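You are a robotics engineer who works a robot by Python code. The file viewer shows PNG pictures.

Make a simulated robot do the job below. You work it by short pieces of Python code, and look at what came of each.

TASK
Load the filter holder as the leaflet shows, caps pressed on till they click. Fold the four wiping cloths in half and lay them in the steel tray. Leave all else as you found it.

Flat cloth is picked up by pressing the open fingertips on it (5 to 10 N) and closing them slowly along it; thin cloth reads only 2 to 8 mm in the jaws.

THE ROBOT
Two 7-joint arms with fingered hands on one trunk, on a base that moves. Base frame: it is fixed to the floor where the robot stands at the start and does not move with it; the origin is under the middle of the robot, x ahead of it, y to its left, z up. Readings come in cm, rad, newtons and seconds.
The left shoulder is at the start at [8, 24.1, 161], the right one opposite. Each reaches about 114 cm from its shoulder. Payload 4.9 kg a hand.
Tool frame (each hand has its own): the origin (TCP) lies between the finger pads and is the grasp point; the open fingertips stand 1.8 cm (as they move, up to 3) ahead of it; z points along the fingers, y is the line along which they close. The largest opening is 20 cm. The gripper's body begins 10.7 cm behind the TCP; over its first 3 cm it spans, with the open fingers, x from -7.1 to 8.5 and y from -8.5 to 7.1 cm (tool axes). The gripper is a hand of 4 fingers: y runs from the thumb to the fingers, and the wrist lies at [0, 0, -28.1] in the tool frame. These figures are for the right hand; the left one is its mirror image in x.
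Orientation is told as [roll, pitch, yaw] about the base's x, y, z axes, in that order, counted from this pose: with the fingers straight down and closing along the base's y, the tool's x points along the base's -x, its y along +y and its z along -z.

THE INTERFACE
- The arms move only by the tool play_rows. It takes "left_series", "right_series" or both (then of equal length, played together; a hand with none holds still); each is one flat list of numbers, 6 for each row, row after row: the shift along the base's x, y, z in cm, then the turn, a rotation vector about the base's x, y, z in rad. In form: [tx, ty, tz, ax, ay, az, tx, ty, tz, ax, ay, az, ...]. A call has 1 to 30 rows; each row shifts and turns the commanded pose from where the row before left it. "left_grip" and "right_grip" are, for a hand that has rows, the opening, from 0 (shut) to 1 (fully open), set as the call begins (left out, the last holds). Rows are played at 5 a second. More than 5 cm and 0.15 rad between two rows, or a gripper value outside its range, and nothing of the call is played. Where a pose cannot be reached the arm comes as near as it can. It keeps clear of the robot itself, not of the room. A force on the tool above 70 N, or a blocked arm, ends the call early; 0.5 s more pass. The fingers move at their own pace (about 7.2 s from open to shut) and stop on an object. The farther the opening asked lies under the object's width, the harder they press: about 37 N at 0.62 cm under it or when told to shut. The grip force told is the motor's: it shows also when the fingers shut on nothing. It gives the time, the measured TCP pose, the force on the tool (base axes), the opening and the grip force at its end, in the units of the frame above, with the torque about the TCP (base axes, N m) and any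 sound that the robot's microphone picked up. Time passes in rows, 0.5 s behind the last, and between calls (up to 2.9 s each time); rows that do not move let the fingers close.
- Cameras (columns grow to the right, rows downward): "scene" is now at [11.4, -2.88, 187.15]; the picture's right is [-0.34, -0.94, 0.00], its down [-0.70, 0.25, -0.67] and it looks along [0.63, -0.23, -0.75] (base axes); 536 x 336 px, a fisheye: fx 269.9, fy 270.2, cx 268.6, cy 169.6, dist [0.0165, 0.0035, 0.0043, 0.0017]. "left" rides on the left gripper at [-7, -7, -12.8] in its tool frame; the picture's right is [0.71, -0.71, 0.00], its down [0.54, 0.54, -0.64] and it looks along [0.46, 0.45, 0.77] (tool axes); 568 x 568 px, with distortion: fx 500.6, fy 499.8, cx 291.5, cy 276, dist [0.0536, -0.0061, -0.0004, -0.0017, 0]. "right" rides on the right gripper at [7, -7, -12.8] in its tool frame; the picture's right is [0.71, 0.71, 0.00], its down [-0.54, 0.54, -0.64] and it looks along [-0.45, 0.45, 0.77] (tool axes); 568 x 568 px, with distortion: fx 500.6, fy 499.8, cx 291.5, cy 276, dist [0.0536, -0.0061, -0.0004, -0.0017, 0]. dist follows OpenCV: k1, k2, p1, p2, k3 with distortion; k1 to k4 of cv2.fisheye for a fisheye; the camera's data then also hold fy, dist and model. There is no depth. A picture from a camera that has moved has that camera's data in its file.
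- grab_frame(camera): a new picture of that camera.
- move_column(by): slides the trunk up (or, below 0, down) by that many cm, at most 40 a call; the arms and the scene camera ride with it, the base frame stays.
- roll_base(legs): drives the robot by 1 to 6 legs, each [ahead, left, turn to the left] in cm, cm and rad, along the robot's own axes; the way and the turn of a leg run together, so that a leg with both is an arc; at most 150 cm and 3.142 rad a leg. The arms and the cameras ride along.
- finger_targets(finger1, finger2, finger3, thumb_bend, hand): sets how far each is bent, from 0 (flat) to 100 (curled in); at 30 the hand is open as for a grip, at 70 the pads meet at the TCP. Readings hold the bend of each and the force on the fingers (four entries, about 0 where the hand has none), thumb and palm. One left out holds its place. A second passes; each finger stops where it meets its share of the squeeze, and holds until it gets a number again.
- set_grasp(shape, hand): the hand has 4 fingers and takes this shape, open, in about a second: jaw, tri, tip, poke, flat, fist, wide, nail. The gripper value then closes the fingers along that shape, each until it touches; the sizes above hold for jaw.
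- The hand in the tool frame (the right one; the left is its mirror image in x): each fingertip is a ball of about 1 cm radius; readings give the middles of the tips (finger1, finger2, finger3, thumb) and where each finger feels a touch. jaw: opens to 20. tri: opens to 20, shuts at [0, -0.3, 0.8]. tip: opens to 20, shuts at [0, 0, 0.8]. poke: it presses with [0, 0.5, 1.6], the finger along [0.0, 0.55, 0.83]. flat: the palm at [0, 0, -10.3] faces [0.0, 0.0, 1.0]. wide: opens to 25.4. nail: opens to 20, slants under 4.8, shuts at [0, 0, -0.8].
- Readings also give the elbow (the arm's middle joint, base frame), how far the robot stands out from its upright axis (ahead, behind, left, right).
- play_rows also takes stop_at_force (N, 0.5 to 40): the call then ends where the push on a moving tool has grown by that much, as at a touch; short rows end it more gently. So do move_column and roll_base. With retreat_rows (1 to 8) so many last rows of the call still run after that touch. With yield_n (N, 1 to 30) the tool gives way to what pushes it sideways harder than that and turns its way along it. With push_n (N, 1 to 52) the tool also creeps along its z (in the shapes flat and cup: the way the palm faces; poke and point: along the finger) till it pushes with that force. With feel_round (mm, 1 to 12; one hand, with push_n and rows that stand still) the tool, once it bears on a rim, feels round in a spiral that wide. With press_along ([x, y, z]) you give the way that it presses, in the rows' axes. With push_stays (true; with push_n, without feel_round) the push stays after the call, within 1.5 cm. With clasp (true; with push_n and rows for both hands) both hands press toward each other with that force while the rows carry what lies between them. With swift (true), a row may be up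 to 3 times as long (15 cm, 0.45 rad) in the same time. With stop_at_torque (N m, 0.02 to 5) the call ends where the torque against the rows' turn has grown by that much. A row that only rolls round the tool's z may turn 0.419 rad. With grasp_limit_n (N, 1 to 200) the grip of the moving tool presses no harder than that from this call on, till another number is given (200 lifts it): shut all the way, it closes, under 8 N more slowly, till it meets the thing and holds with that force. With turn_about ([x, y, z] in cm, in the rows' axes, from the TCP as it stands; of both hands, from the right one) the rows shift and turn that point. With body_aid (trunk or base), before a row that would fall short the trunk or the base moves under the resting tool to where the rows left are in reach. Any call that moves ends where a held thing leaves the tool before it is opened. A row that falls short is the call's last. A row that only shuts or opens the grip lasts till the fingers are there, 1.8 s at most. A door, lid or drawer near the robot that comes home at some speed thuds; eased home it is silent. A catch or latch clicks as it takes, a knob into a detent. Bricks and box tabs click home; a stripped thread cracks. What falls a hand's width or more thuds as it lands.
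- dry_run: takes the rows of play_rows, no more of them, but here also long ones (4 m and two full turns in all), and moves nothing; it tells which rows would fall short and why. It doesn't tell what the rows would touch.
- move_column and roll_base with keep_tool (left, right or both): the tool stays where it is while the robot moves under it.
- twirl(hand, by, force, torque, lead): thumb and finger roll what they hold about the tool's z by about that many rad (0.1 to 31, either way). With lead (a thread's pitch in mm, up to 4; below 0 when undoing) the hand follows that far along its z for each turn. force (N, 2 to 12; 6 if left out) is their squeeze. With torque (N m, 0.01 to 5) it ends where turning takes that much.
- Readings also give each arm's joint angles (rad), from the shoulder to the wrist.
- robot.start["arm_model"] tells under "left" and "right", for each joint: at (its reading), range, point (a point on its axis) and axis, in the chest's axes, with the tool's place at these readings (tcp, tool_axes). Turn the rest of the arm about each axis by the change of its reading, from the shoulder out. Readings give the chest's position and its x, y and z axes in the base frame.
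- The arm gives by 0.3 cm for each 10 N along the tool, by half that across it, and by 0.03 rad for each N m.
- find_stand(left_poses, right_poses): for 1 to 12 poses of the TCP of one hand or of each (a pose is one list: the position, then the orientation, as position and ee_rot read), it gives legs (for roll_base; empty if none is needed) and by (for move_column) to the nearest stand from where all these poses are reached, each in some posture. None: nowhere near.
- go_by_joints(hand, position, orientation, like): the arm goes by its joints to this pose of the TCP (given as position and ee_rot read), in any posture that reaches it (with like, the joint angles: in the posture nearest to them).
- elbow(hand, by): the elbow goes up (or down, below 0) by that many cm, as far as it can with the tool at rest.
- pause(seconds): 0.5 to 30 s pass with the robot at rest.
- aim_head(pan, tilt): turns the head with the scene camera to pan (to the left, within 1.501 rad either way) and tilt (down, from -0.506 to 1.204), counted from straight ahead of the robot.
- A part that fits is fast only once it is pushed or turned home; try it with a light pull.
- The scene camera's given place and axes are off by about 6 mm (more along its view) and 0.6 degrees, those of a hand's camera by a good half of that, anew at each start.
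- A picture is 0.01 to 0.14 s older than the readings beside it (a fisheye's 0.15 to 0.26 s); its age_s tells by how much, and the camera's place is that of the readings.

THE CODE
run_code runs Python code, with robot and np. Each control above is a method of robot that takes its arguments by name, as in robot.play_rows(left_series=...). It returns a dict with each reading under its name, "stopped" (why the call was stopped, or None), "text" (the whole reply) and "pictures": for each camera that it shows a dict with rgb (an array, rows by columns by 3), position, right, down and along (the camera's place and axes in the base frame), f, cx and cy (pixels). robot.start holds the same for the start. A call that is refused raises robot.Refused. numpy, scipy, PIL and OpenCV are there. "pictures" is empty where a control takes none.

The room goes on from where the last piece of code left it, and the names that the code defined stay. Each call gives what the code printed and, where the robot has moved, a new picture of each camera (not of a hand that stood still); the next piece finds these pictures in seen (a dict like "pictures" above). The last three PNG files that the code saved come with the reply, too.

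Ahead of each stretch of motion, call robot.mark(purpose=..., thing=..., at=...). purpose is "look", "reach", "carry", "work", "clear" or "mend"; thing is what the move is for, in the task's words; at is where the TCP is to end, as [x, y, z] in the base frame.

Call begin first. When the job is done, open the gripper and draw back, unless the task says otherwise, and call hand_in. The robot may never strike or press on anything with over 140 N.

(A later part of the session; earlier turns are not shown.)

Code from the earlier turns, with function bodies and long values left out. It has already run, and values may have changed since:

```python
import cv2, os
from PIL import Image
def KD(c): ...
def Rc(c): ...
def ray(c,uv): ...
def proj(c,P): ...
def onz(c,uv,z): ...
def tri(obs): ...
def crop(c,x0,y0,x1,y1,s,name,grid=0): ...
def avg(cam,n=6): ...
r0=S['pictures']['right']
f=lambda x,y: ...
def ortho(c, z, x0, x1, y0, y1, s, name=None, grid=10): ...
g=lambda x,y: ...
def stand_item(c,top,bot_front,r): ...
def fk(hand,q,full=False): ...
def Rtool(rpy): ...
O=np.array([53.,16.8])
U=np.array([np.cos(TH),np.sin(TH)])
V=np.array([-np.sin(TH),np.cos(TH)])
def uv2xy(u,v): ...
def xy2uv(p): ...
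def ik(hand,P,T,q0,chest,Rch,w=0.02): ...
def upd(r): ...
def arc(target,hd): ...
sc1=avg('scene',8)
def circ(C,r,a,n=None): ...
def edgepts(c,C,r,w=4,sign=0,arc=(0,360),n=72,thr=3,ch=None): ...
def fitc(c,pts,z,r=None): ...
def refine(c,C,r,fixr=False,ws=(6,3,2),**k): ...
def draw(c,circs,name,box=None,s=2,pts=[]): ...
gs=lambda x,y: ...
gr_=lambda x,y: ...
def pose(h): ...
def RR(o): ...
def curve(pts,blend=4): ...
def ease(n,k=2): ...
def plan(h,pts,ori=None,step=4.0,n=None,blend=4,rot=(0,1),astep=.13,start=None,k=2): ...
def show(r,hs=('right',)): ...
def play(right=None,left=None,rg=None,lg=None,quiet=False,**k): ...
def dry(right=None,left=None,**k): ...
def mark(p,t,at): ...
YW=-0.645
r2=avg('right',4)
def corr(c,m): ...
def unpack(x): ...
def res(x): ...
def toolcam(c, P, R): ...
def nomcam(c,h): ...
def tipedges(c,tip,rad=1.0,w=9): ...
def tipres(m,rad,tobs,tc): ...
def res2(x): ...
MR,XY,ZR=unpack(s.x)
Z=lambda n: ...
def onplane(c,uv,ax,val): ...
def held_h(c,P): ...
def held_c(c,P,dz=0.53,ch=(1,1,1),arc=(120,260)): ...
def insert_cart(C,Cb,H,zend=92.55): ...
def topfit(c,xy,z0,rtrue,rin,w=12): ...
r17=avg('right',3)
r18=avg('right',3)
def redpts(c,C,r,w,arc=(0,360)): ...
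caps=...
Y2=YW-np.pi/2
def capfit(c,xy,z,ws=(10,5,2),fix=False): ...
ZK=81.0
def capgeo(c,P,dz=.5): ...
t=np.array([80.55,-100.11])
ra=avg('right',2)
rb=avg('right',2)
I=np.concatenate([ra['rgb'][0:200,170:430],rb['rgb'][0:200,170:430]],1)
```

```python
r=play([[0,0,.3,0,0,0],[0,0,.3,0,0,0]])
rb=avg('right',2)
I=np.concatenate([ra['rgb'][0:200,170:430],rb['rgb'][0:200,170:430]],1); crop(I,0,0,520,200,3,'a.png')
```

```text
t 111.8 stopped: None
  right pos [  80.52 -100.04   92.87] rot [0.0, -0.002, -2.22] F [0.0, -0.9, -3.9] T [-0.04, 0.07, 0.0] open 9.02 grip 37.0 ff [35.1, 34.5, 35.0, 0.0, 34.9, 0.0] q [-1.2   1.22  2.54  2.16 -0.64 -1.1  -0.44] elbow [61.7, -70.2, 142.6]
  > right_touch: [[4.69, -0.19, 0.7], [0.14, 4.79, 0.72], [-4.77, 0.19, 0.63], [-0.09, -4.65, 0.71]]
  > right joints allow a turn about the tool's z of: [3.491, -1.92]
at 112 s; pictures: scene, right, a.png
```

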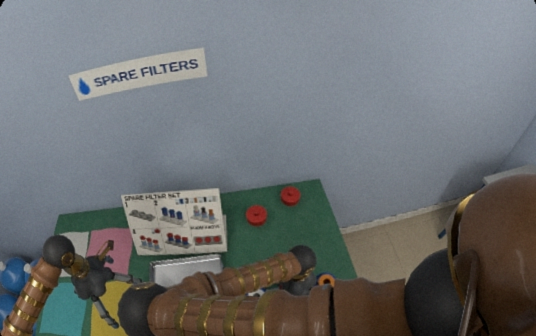

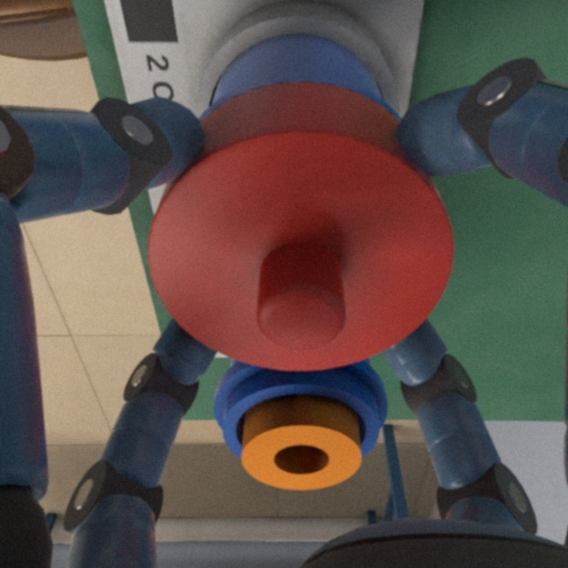

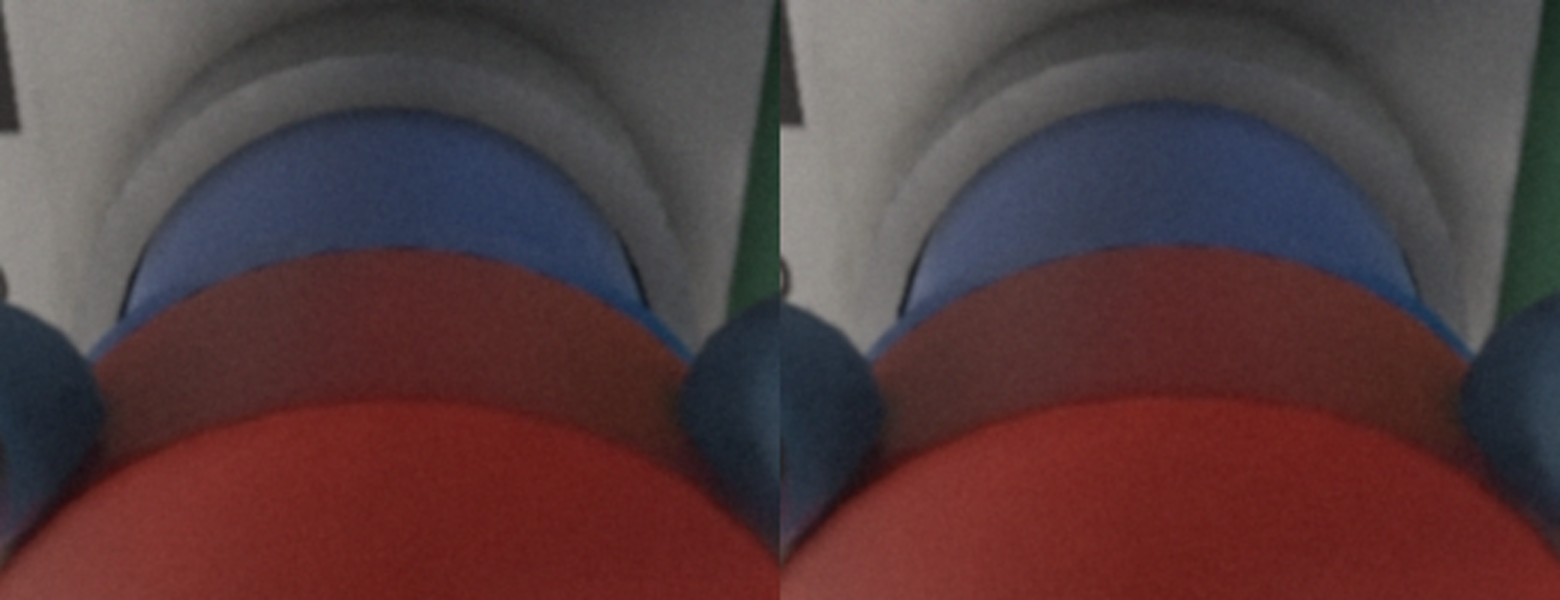

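```python
r=play([[0,0,-.3,0,0,0],[0,0,-.28,0,0,0]])
mark('clear','first red cap',[80.5,-100.1,99])
r=play(Z(1),rg=12.3,quiet=True)
K2=caps['cap2'].copy(); K3=caps['cap3'].copy(); p=pose('right')[0]
R=plan('right',[[*p[:2],99.5],[97,-95,99],[*K2,91],[*K2,ZK]],YW,step=4.2,blend=[3,8,5],rot=(.1,.75),astep=.14); print(len(R))
dry(R)
print(robot.dry_run(right_series=[*(K3-p[:2]),10,0,0,np.pi/2,0,0,ZK-p[2]-10,0,0,0])['text'])
```

```text
t 112.4 stopped: None
  right pos [  80.5  -100.09   92.4 ] rot [0.0, -0.002, -2.22] F [-1.9, -0.3, 1.8] T [0.16, 0.08, 0.09] open 9.04 grip 37.2 ff [35.1, 34.2, 35.1, 0.0, 35.7, 0.1] q [-1.2   1.21  2.54  2.15 -0.64 -1.1  -0.44] elbow [61.8, -70.3, 142.2]
  > right_touch: [[4.73, -0.02, 0.69], [0.06, 4.83, 0.71], [-4.7, 0.19, 0.71], [-0.09, -4.66, 0.66]]
  > right joints allow a turn about the tool's z of: [3.491, -1.92]
20
dry: every row is in reach
right fingertips at the last pose, as now bent (base frame): [[115.1, -84.0, 80.2], [125.0, -82.6, 80.2], [126.5, -92.6, 80.2], [116.5, -94.0, 80.2]]
right hand would fall short: row 2 (row 2: the arm is stretched; short by 9.4 cm and 0.0 rad; the last pose is in reach with the trunk moved by -10.0 cm; with body_aid the robot looks for a place from which the rows are in reach)
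right fingertips at the last pose, as now bent (base frame): [[125.7, -100.9, 80.2], [135.7, -99.6, 80.2], [137.1, -109.6, 80.2], [127.0, -111.0, 80.2]]
at 114 s; pictures: scene, right
```

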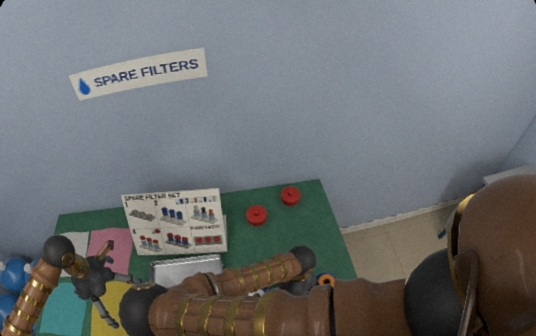

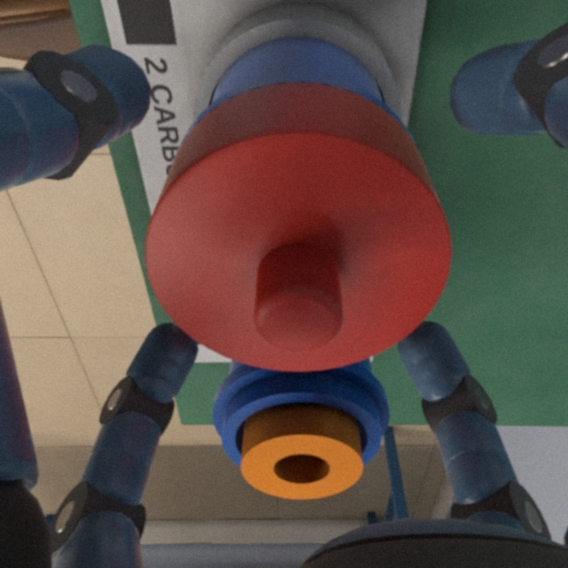

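```python
mark('reach','second red cap',[*K2,ZK])
r=play(R)
r22=avg('right',2); P22=pose('right'); c=corr(r22,MR); C,Cb,Ck,rk,cam=capgeo(c,P22[0]); print(C,C-P22[0],Cb-C,Ck-C)
```

```text
t 118.4 stopped: None
  right pos [120.97 -88.2   80.83] rot [-0.002, -0.003, -0.644] F [0.8, -0.4, 0.7] T [-0.1, 0.24, 0.13] open 12.3 grip 0.0 ff [0.0, 0.0, 0.0, 0.0, 0.0, 0.1] q [-0.33  0.89  1.51  0.47 -1.17 -0.99 -0.88] elbow [87.0, -93.9, 133.0]
  > right joints allow a turn about the tool's z of: [3.84, -2.094]
[120.67 -88.23  81.53] [-0.3  -0.03  0.7 ] [ 0.02 -0.01 -3.6 ] [-0.   -0.02  2.05]
at 118 s; pictures: scene, right
```

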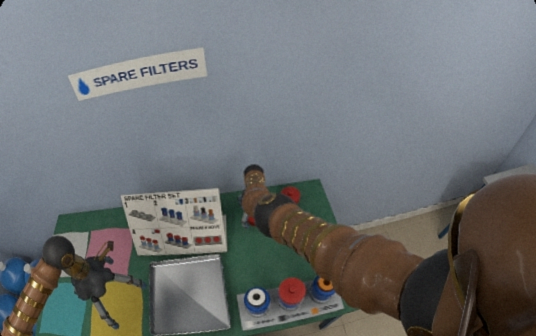

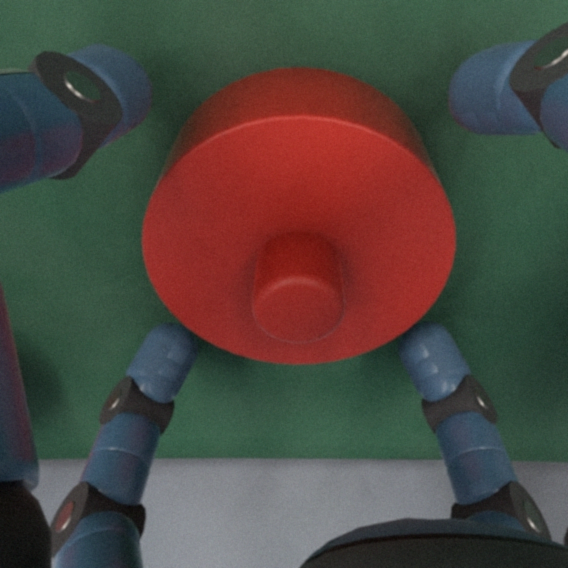

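```python
r=play(np.r_[[[-.3,0,.1,0,0,0]],Z(5)],rg=0,grasp_limit_n=37)
if r['right_grip_force']<33: r=play(Z(1),rg=0)
assert 8.6<r['right_opening']<9.8 and r['right_grip_force']>30
H1=np.array([78.88,-87.42]); p=pose('right')[0]
mark('carry','second red cap',[*H1,92.4])
r=play(plan('right',[[*p[:2],87],[100,-88,98],[*(H1-[.1,.05]),98],[*(H1-[.1,.05]),97.2]],YW,step=4.5,blend=[3,7,1]))
r23=avg('right',3); P23=pose('right'); c=corr(r23,MR); C,Cb,Ck,rk,cam=capgeo(c,P23[0],.55); print(C,C-P23[0],Cb-C,Ck-C)
Hq,_,e,p=refine(c,np.r_[H1,90.55],4.12,fixr=True,ws=(4,2),arc=(cam-50,cam+50),thr=1,n=30); print(Hq,e,len(p))
draw(c,[(C,4.69),(Cb,4.69),(Hq,4.12)],'a.png',(130,0,470,230),3)
```

```text
t 120.8 stopped: None
  right pos [120.45 -88.24  81.11] rot [0.0, -0.003, -0.644] F [0.7, -0.9, -0.7] T [0.2, 0.24, 0.15] open 8.69 grip 37.5 ff [33.2, 34.3, 31.8, 0.0, 36.8, 0.0] q [-0.38  0.88  1.54  0.55 -1.14 -1.01 -0.92] elbow [85.9, -92.4, 132.7]
  > left_mean force: [-0.07, -0.57, 0.09]
  > right_mean force: [1.07, -0.78, -0.29]
  > right_touch: [[4.6, 0.01, 0.8], [0.03, 4.9, 0.78], [-4.73, 0.1, 0.75], [0.05, -4.52, 0.71]]
  > right joints allow a turn about the tool's z of: [3.84, -2.094]
t 124.8 stopped: None
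  right pos [ 78.9  -87.45  97.18] rot [-0.002, 0.002, -0.644] F [1.1, -1.5, 0.0] T [0.21, 0.21, 0.19] open 8.69 grip 37.1 ff [34.3, 34.8, 32.6, 0.0, 36.2, 0.1] q [-1.71  1.14  2.31  2.16 -0.77 -1.29 -1.38] elbow [42.6, -73.5, 139.8]
  > right_touch: [[4.61, -0.03, 0.76], [0.11, 4.92, 0.76], [-4.69, 0.1, 0.71], [0.02, -4.48, 0.79]]
  > right joints allow a turn about the tool's z of: [4.712, -0.349]
[ 79.18 -87.26  97.83] [0.28 0.19 0.65] [-0.02  0.   -3.6 ] [ 0.01 -0.    2.05]
[ 78.82 -87.38  90.55] 0.016572461477677436 30
at 125 s; pictures: scene, right, a.png
```

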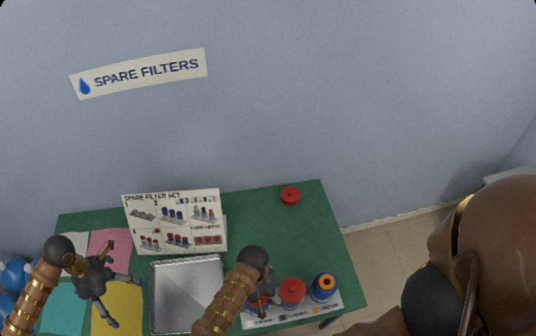

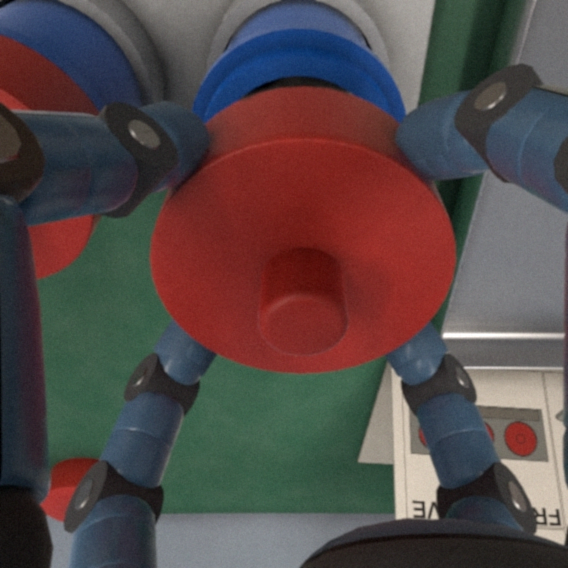

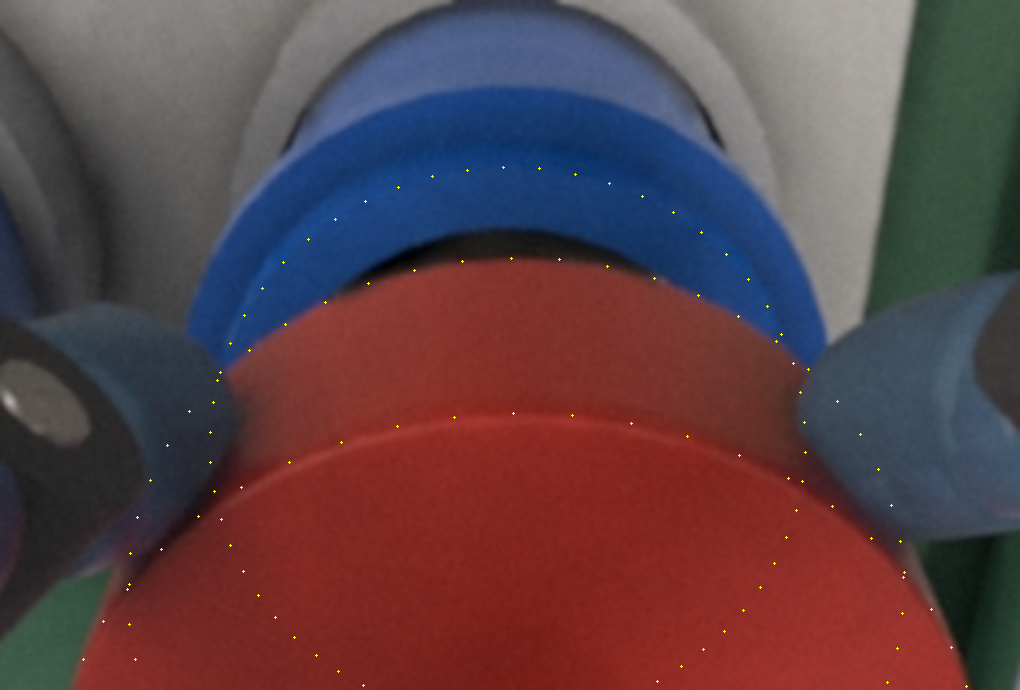

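```python
t=np.array([78.85,-87.40])-(C-P23[0])[:2]
r=play(plan('right',[[*t,95.8],[*t,91.5]],YW,step=0.7,blend=.5,rot=(0,.3),k=0),stop_at_force=8)
assert r['right_position'][2]<92.9
mark('work','second red cap',[*t,92.2])
r=play(Z(6),push_n=35)
```

```text
t 127.7 stopped: stopped in row 9 (right hand): the force on the tool changed by as much as was asked; the commanded pose now lies on the row's line, as far along as the tool got
  right pos [ 78.52 -87.62  92.46] rot [0.0, 0.0, -0.644] F [1.4, 0.4, 0.7] T [-0.12, 0.47, 0.11] open 8.7 grip 37.3 ff [34.9, 35.2, 33.2, 0.0, 36.9, 0.1] q [-1.66  1.13  2.39  2.06 -0.73 -1.18 -1.41] elbow [44.3, -73.4, 139.1]
  > right_touch: [[4.62, -0.07, 0.74], [0.06, 4.9, 0.8], [-4.65, 0.18, 0.69], [0.02, -4.5, 0.68]]
  > right joints allow a turn about the tool's z of: [4.712, -0.524]
  > stopped in row 9 (right hand): the force on the tool changed by as much as was asked; the commanded pose now lies on the row's line, as far along as the tool got
t 129.0 stopped: None
  right pos [ 78.5  -87.61  92.22] rot [0.0, 0.0, -0.647] F [-2.5, -0.6, 33.7] T [-0.18, 0.43, -0.02] open 8.77 grip 36.3 ff [37.5, 37.4, 35.7, 0.0, 41.5, 0.0] q [-1.66  1.12  2.39  2.05 -0.73 -1.18 -1.4 ] elbow [44.5, -73.4, 138.9]
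  > left_mean force: [-0.25, 0.2, 0.34]
  > right_mean force: [-0.71, -0.46, 25.91]
  > right_touch: [[4.8, 0.01, 0.71], [0.08, 4.75, 0.74], [-4.73, 0.1, 0.69], [-0.01, -4.53, 0.71]]
  > right joints allow a turn about the tool's z of: [4.712, -0.524]
  > heard: snap
at 129 s; pictures: scene, right
```

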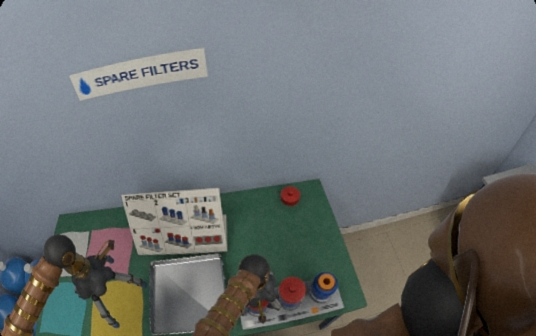

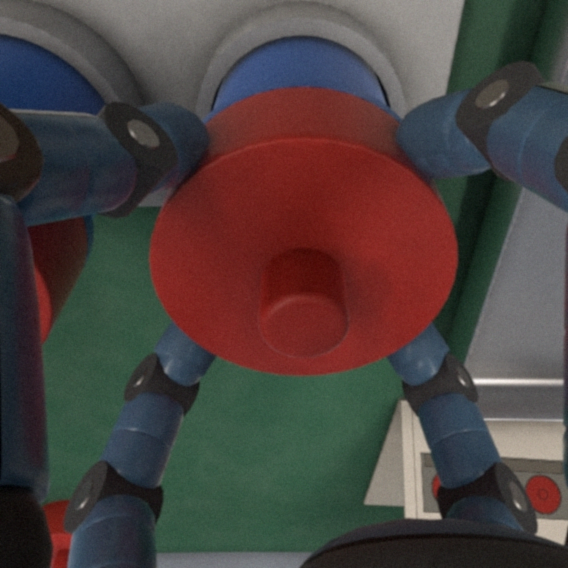

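```python
ra=avg('right',2)
r=play([[0,0,.5,0,0,0],[0,0,.5,0,0,0],[0,0,.4,0,0,0]])
rb=avg('right',2)
I=np.concatenate([ra['rgb'][0:200,170:430],rb['rgb'][0:200,170:430]],1); crop(I,0,0,520,200,3,'a.png')
```

```text
t 130.0 stopped: None
  right pos [ 78.47 -87.57  92.37] rot [-0.002, 0.0, -0.644] F [1.0, 0.1, -4.0] T [-0.16, 0.33, 0.07] open 8.75 grip 36.6 ff [35.8, 36.8, 35.5, 0.0, 38.4, 0.0] q [-1.67  1.13  2.39  2.06 -0.73 -1.18 -1.41] elbow [44.2, -73.4, 139.1]
  > right_touch: [[4.6, -0.02, 0.78], [0.11, 4.81, 0.72], [-4.66, 0.15, 0.73], [0.0, -4.5, 0.68]]
  > right joints allow a turn about the tool's z of: [4.712, -0.524]
at 130 s; pictures: scene, a.png
```

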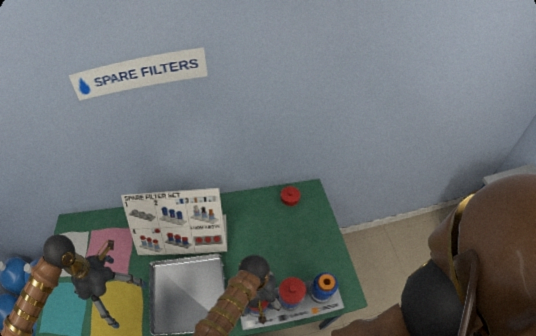

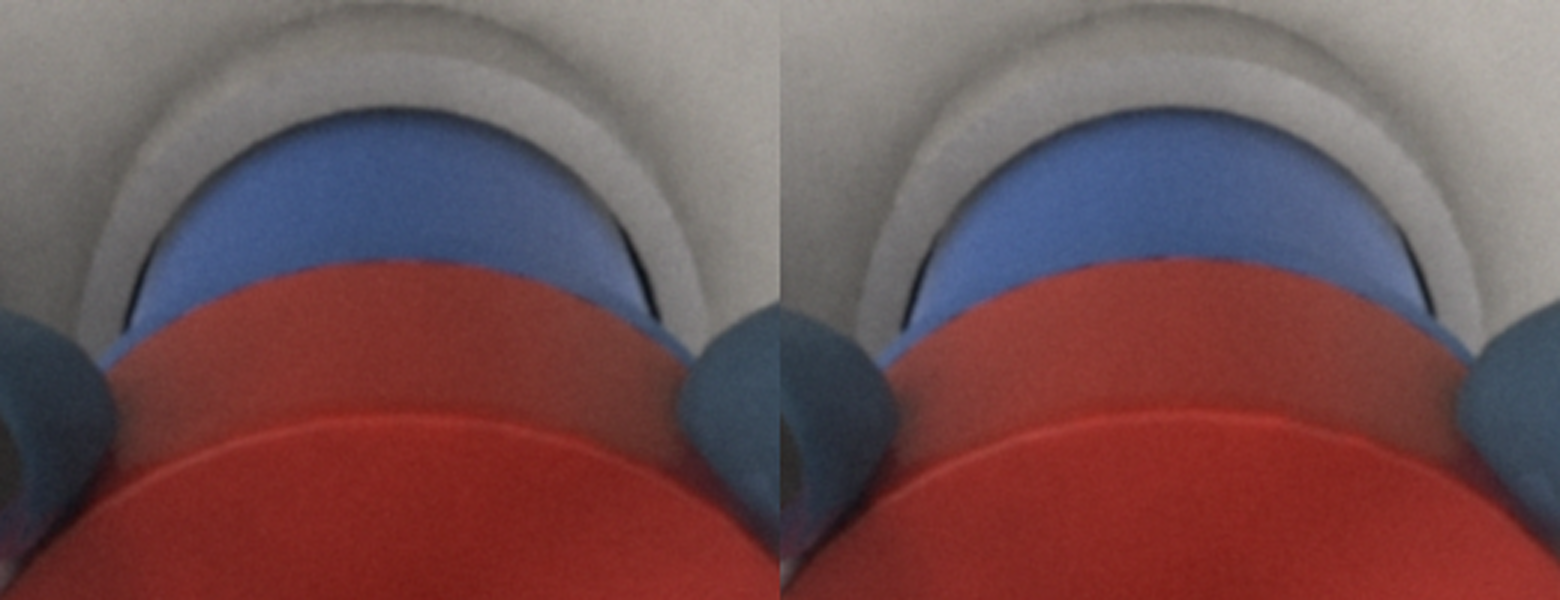

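```python
mark('clear','second red cap',[78.5,-87.6,100])
r=play(Z(1),rg=12.3,quiet=True)
ZT=77.9
c=corr(r22,MR); 
for uv in [(40,458.5),(290,459),(540,462)]: P=onz(c,uv,ZT); print(P,xy2uv(P))
c=corr(r23,MR); Cc,_,e,p=refine(c,np.r_[K3,81.5],4.69,fixr=True,ws=(4,2),ch=(-1,0,0),arc=(150,330)); print(Cc,e)
for v in (r17,r18,r2):
    Cc,_,e,p=refine(corr(v,MR),np.r_[K3,81.5],4.69,fixr=True,ws=(3,2),ch=(-1,0,0)); print(Cc,e,xy2uv(Cc))
p=pose('right')[0]
R=plan('right',[[*p[:2],100.5],[131.2,-105.2,103]],YW,step=4.6,blend=3); dry(R)
```

```text
[ 139.99 -100.34   77.9 ] [  69.79 -128.13]
[138.11 -86.07  77.9 ] [  69.92 -113.74]
[136.03 -71.8   77.9 ] [ 69.86 -99.32]
[ 131.39 -105.18   81.5 ] 0.10828066988809848
[ 131.38 -105.2    81.5 ] 0.11335892911102485 [  60.59 -131.75]
[ 131.28 -105.34   81.5 ] 0.06983875696076236 [  60.47 -131.86]
[ 131.31 -105.32   81.5 ] 0.054027968875032695 [  60.5  -131.85]
dry: every row is in reach
right fingertips at the last pose, as now bent (base frame): [[125.5, -100.9, 102.2], [135.5, -99.5, 102.2], [136.9, -109.5, 102.1], [127.0, -110.9, 102.1]]
at 131 s; pictures: scene, right
```

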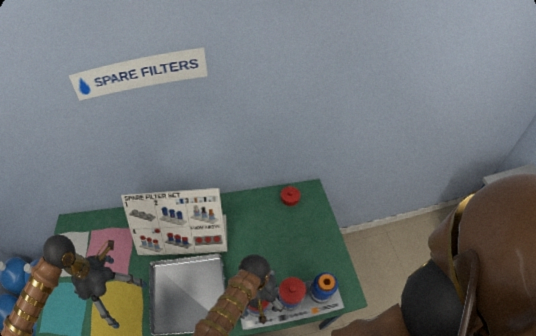

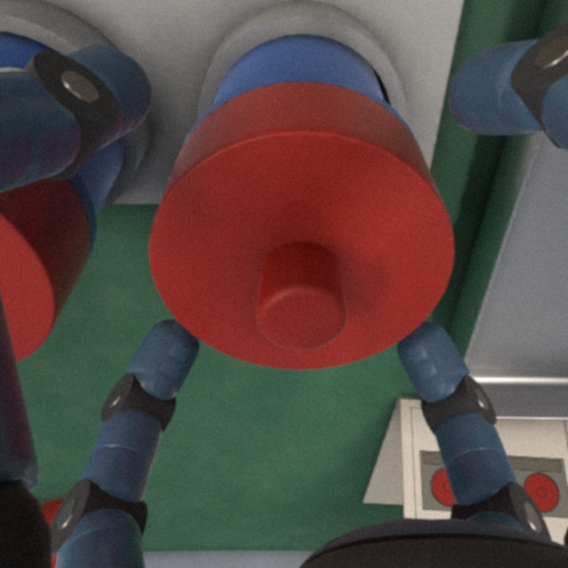

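```python
K3=np.array([131.3,-105.25])
mark('reach','third red cap',[*K3,ZK])
r=play(plan('right',[[*p[:2],100.5],[128.5,-105.4,103.5]],YW,step=4.6,blend=3))
r=upd(robot.move_column(by=-14)); show(r,('right','left'))
r24=avg('right',2); P24=pose('right'); c=corr(r24,MR); C,Cb,Ck,rk,cam=capgeo(c,np.r_[K3,81]); print(C,Cb-C,Ck-C)
R=plan('right',[[*C[:2]-[.1,0],86.5],[*C[:2]-[.1,0],ZK]],YW,step=2,blend=2); dry(R)
```

```text
t 135.1 stopped: None
  right pos [ 128.54 -105.36  103.47] rot [-0.004, 0.002, -0.644] F [1.7, -0.5, -0.2] T [-0.03, 0.39, 0.23] open 12.29 grip 0.0 ff [0.0, 0.0, 0.1, 0.0, 0.1, 0.0] q [-0.35  1.1   1.53  1.09 -1.13 -1.4  -1.41] elbow [90.7, -90.2, 140.8]
  > right joints allow a turn about the tool's z of: [4.363, -1.745]
t 137.3 stopped: None
  right pos [ 128.46 -105.36   89.52] rot [-0.002, 0.0, -0.644] F [1.0, 1.0, 1.5] T [-0.34, 0.14, 0.22] open 12.29 grip 0.0 ff [0.1, 0.0, 0.1, 0.0, 0.0, 0.1] q [-0.35  1.1   1.53  1.1  -1.13 -1.39 -1.41] elbow [90.7, -90.1, 126.9]
  left pos [ 73.9  -42.03  96.05] rot [0.0, 0.002, 0.292] F [-0.4, 0.4, 0.5] T [0.28, -0.2, -0.02] open 19.98 grip 0.0 ff [0.0, 0.1, 0.0, 0.0, 0.1, 0.0] q [ 1.6   1.   -1.91  2.25  0.92 -1.7   2.29] elbow [34.5, -28.3, 121.7]
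[ 131.19 -105.21   81.64] [ 0.02  0.01 -3.6 ] [ 0.03 -0.02  2.05]
dry: every row is in reach
right fingertips at the last pose, as now bent (base frame): [[125.4, -100.9, 80.1], [135.4, -99.5, 80.1], [136.8, -109.5, 80.1], [126.8, -110.9, 80.1]]
at 137 s; pictures: scene, right, left
```

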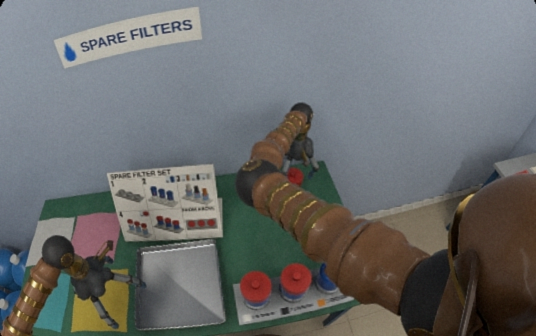

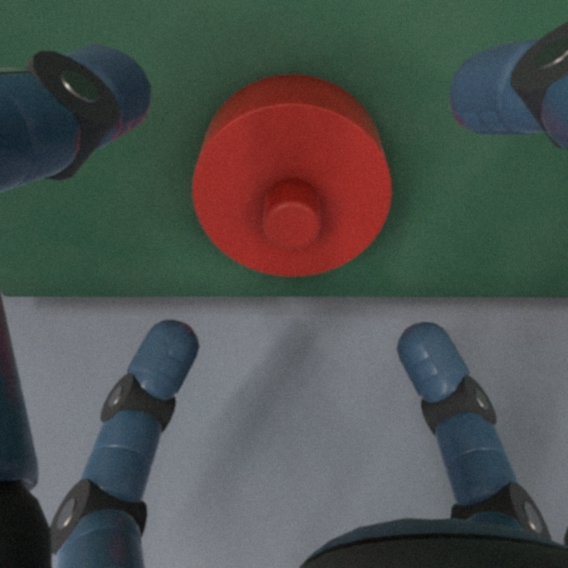

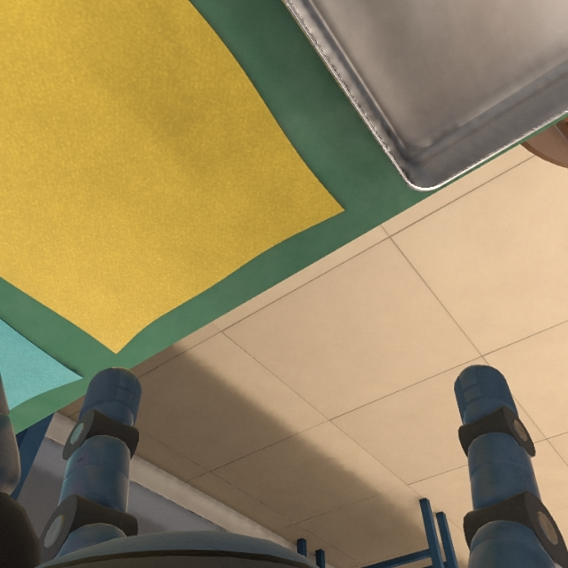

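```python
l3=avg('left',3)
H3=np.array([82.76,-113.1]); K3=np.array([131.2,-105.22])
Rc_=plan('right',[[*K3,85],[118,-107.5,94],[100,-110.5,98],[*(H3-[.1,.05]),98],[*(H3-[.1,.05]),97.2]],YW,step=4.5,blend=[2.5,6,6,1],start=(np.r_[K3,ZK],RR(YW)))
t_=robot.dry_run(right_series=[float(x) for x in np.r_[R,Rc_].ravel()])['text']; print(t_); assert 'every row is in reach' in t_
r=play(R,rg=11.8)
r25=avg('right',2); P25=pose('right'); C,Cb,Ck,rk,cam=capgeo(corr(r25,MR),P25[0]); print(C,C-P25[0])
assert np.linalg.norm((C-P25[0])[:2])<.4
r=play(Z(1),rg=0,grasp_limit_n=37)
assert 8.5<r['right_opening']<9.8 and r['right_grip_force']>30
mark('carry','third red cap',[*H3,92.4]); p=pose('right')[0]
r=play(plan('right',[[*p[:2],85],[118,-107.5,94],[100,-110.5,98],[*(H3-[.1,.05]),98],[*(H3-[.1,.05]),97.2]],YW,step=4.5,blend=[2.5,6,6,1]))
r26=avg('right',3); P26=pose('right'); c=corr(r26,MR); C,Cb,Ck,rk,cam=capgeo(c,P26[0],.55); print(C,C-P26[0],Cb-C,Ck-C)
Hq,_,e,p=refine(c,np.r_[H3,90.55],4.12,fixr=True,ws=(4,2),arc=(cam-50,cam+50),thr=1,n=30); print(Hq,e,len(p))
```

```text
every row is in reach
right fingertips at the last pose, as now bent (base frame): [[76.9, -108.9, 96.3], [86.9, -107.5, 96.4], [88.3, -117.4, 96.3], [78.3, -118.8, 96.3]]
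t 139.5 stopped: None
  right pos [ 131.15 -105.18   80.88] rot [0.004, 0.0, -0.644] F [2.1, -0.5, 0.7] T [0.12, 0.32, 0.06] open 11.81 grip 0.1 ff [0.1, 0.1, 0.0, 0.0, 0.1, 0.1] q [-0.15  1.03  1.46  0.69 -1.13 -1.23 -1.23] elbow [93.0, -97.9, 124.7]
  > right joints allow a turn about the tool's z of: [4.189, -1.745]
[ 131.23 -105.18   81.53] [0.08 0.   0.65]
t 141.6 stopped: None
  right pos [ 131.16 -105.19   80.86] rot [0.004, 0.0, -0.644] F [2.1, -0.3, 0.5] T [0.09, 0.34, 0.09] open 8.99 grip 37.7 ff [32.5, 33.1, 31.6, 0.0, 33.4, 0.0] q [-0.15  1.03  1.46  0.69 -1.13 -1.23 -1.23] elbow [93.0, -97.9, 124.7]
  > left_mean force: [-0.65, -0.03, 0.17]
  > right_mean force: [2.03, -0.46, 0.71]
  > right_touch: [[4.78, -0.19, 0.73], [0.15, 4.83, 0.74], [-4.68, 0.17, 0.69], [-0.07, -4.76, 0.67]]
  > right joints allow a turn about the tool's z of: [4.189, -1.745]
t 145.7 stopped: None
  right pos [  82.62 -113.14   97.26] rot [0.0, 0.003, -0.644] F [0.5, 1.1, 0.5] T [-0.23, 0.21, 0.16] open 8.99 grip 36.2 ff [32.5, 33.0, 32.7, 0.0, 33.9, 0.1] q [-1.09  1.    2.15  2.52 -0.8  -1.75 -2.17] elbow [66.4, -75.5, 121.1]
  > right_touch: [[4.72, -0.09, 0.64], [0.12, 4.83, 0.7], [-4.71, 0.11, 0.69], [-0.1, -4.64, 0.61]]
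  > right joints allow a turn about the tool's z of: [5.934, -1.047]
[  82.75 -113.07   98.05] [0.13 0.07 0.79] [-0.01 -0.   -3.6 ] [-0.02  0.02  2.05]
[  82.78 -113.19   90.55] 0.01250159619783986 29
at 146 s; pictures: scene, right
```

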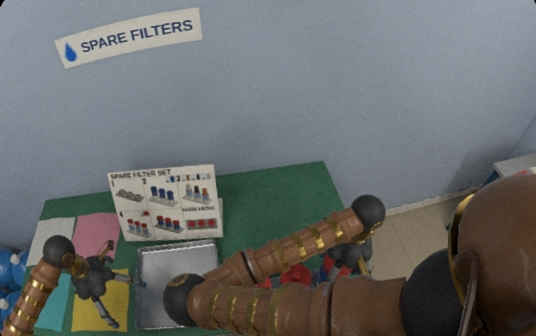

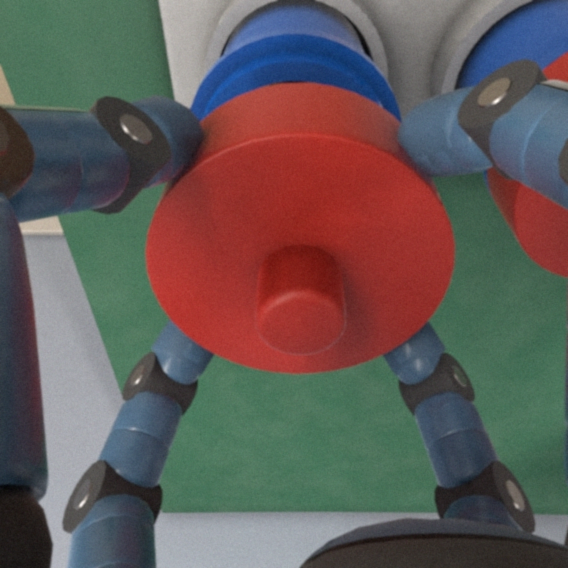

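```python
t=np.array([82.79,-113.14])-(C-P26[0])[:2]
r=play(plan('right',[[*t,95.8],[*t,91.4]],YW,step=0.7,blend=.5,rot=(0,.3),k=0),stop_at_force=8)
assert r['right_position'][2]<92.8
mark('work','third red cap',[*t,92.1])
r=play(Z(6),push_n=35)
assert 'snap' in r['text']
r=play([[0,0,.5,0,0,0],[0,0,.5,0,0,0],[0,0,.5,0,0,0]])
```

```text
t 148.5 stopped: stopped in row 9 (right hand): the force on the tool changed by as much as was asked; the commanded pose now lies on the row's line, as far along as the tool got
  right pos [  82.65 -113.3    92.34] rot [0.0, 0.003, -0.644] F [-0.8, -0.2, 1.7] T [-0.02, 0.16, 0.18] open 9.02 grip 36.9 ff [33.7, 34.2, 33.2, 0.1, 35.6, 0.1] q [-1.11  0.98  2.25  2.44 -0.71 -1.66 -2.13] elbow [65.3, -75.9, 120.2]
  > right_touch: [[4.8, -0.14, 0.77], [0.07, 4.84, 0.7], [-4.66, 0.13, 0.67], [-0.14, -4.75, 0.63]]
  > right joints allow a turn about the tool's z of: [5.934, -1.396]
  > stopped in row 9 (right hand): the force on the tool changed by as much as was asked; the commanded pose now lies on the row's line, as far along as the tool got
t 149.9 stopped: None
  right pos [  82.6  -113.3    92.11] rot [-0.004, -0.002, -0.647] F [-1.6, 0.9, 33.8] T [-0.04, 0.32, 0.13] open 9.09 grip 37.1 ff [37.6, 38.2, 36.2, 0.0, 39.1, 0.0] q [-1.12  0.98  2.26  2.43 -0.7  -1.65 -2.13] elbow [65.2, -75.9, 120.1]
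  > left_mean force: [-0.96, -0.43, -1.19]
  > right_mean force: [-0.55, 0.08, 26.24]
  > right_touch: [[4.82, -0.03, 0.69], [0.09, 4.85, 0.64], [-4.73, -0.02, 0.7], [-0.16, -4.68, 0.75]]
  > right joints allow a turn about the tool's z of: [5.76, -1.396]
  > heard: snap
t 150.8 stopped: None
  right pos [  82.68 -113.28   92.29] rot [-0.004, 0.004, -0.646] F [-0.9, 0.1, -4.8] T [-0.04, 0.41, 0.18] open 9.07 grip 37.3 ff [36.5, 36.6, 35.1, 0.1, 37.2, 0.1] q [-1.12  0.98  2.25  2.44 -0.71 -1.66 -2.13] elbow [65.1, -75.9, 120.1]
  > right_touch: [[4.77, -0.04, 0.71], [0.11, 4.84, 0.66], [-4.73, 0.1, 0.72], [-0.11, -4.66, 0.69]]
  > right joints allow a turn about the tool's z of: [5.934, -1.396]
at 151 s; pictures: scene, right
```

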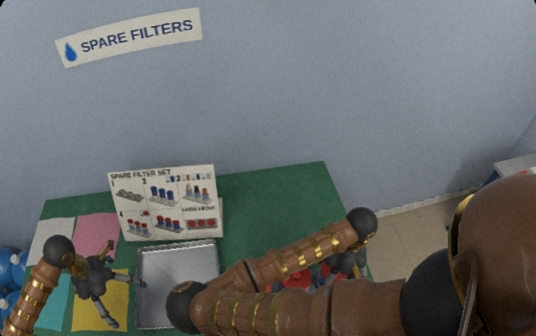

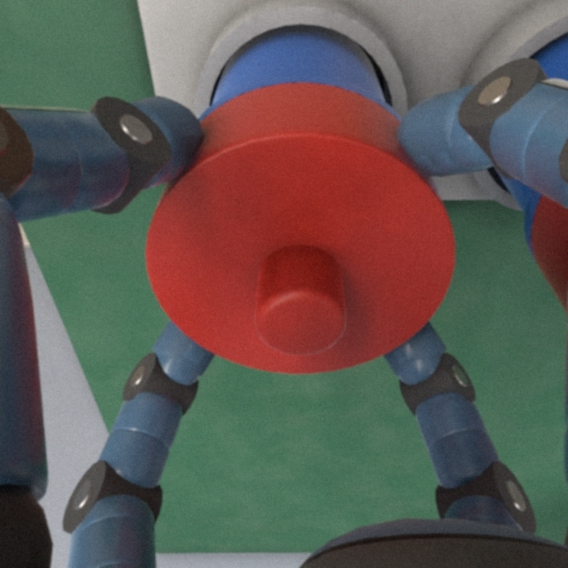

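```python
def orthoT(c,z,u0,u1,v0,v1,s,name=None,grid=5,marks=[]):
    us=np.arange(u1,u0,-1/s); vs=np.arange(v1,v0,-1/s); Ug,Vg=np.meshgrid(us,vs,indexing='ij')
    P=np.c_[O+Ug.ravel()[:,None]*U+Vg.ravel()[:,None]*V,np.full(Ug.size,z)]
    Q=(P-c['position'])@Rc(c).T
    uv=proj(c,P).reshape(Ug.shape+(2,)).astype(np.float32); uv[(Q[:,2]<(0.0 if c['model']=='fisheye' else .5)*np.linalg.norm(Q,axis=1)).reshape(Ug.shape)]=-10
    I=cv2.remap(c['rgb'],uv[...,0],uv[...,1],cv2.INTER_CUBIC); J=I.copy()
    if name:
        gu=np.arange(np.ceil(u0/grid)*grid,u1,grid); gv=np.arange(np.ceil(v0/grid)*grid,v1,grid)
        for x in gu: r_=int(round((u1-x)*s)); cv2.line(J,(0,r_),(J.shape[1],r_),(255,255,255),1)
        for y in gv: q=int(round((v1-y)*s)); cv2.line(J,(q,0),(q,J.shape[0]),(255,255,255),1)
        J=(0.18*J+0.82*I).astype(np.uint8)
        for x in gu: cv2.putText(J,'%g'%x,(2,int(round((u1-x)*s))-2),0,0.45,(255,0,0),1)
        for y in gv: cv2.putText(J,'%g'%y,(int(round((v1-y)*s))+2,12),0,0.45,(255,0,0),1)
        for m in marks: cv2.drawMarker(J,(int(round((v1-m[1])*s)),int(round((u1-m[0])*s))),(255,0,255),0,10,1)
        Image.fromarray(J).save(name)
    return I
sc3=avg('scene',8)
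orthoT(sc1,ZT,-5,65,-115,5,11,'a.png'); orthoT(corr(r0,MR),ZT,-5,65,-115,5,11,'b.png'); orthoT(sc3,ZT,-5,65,-115,5,11,'c.png')
```

```text
at 151 s; pictures: a.png, b.png, c.png
```

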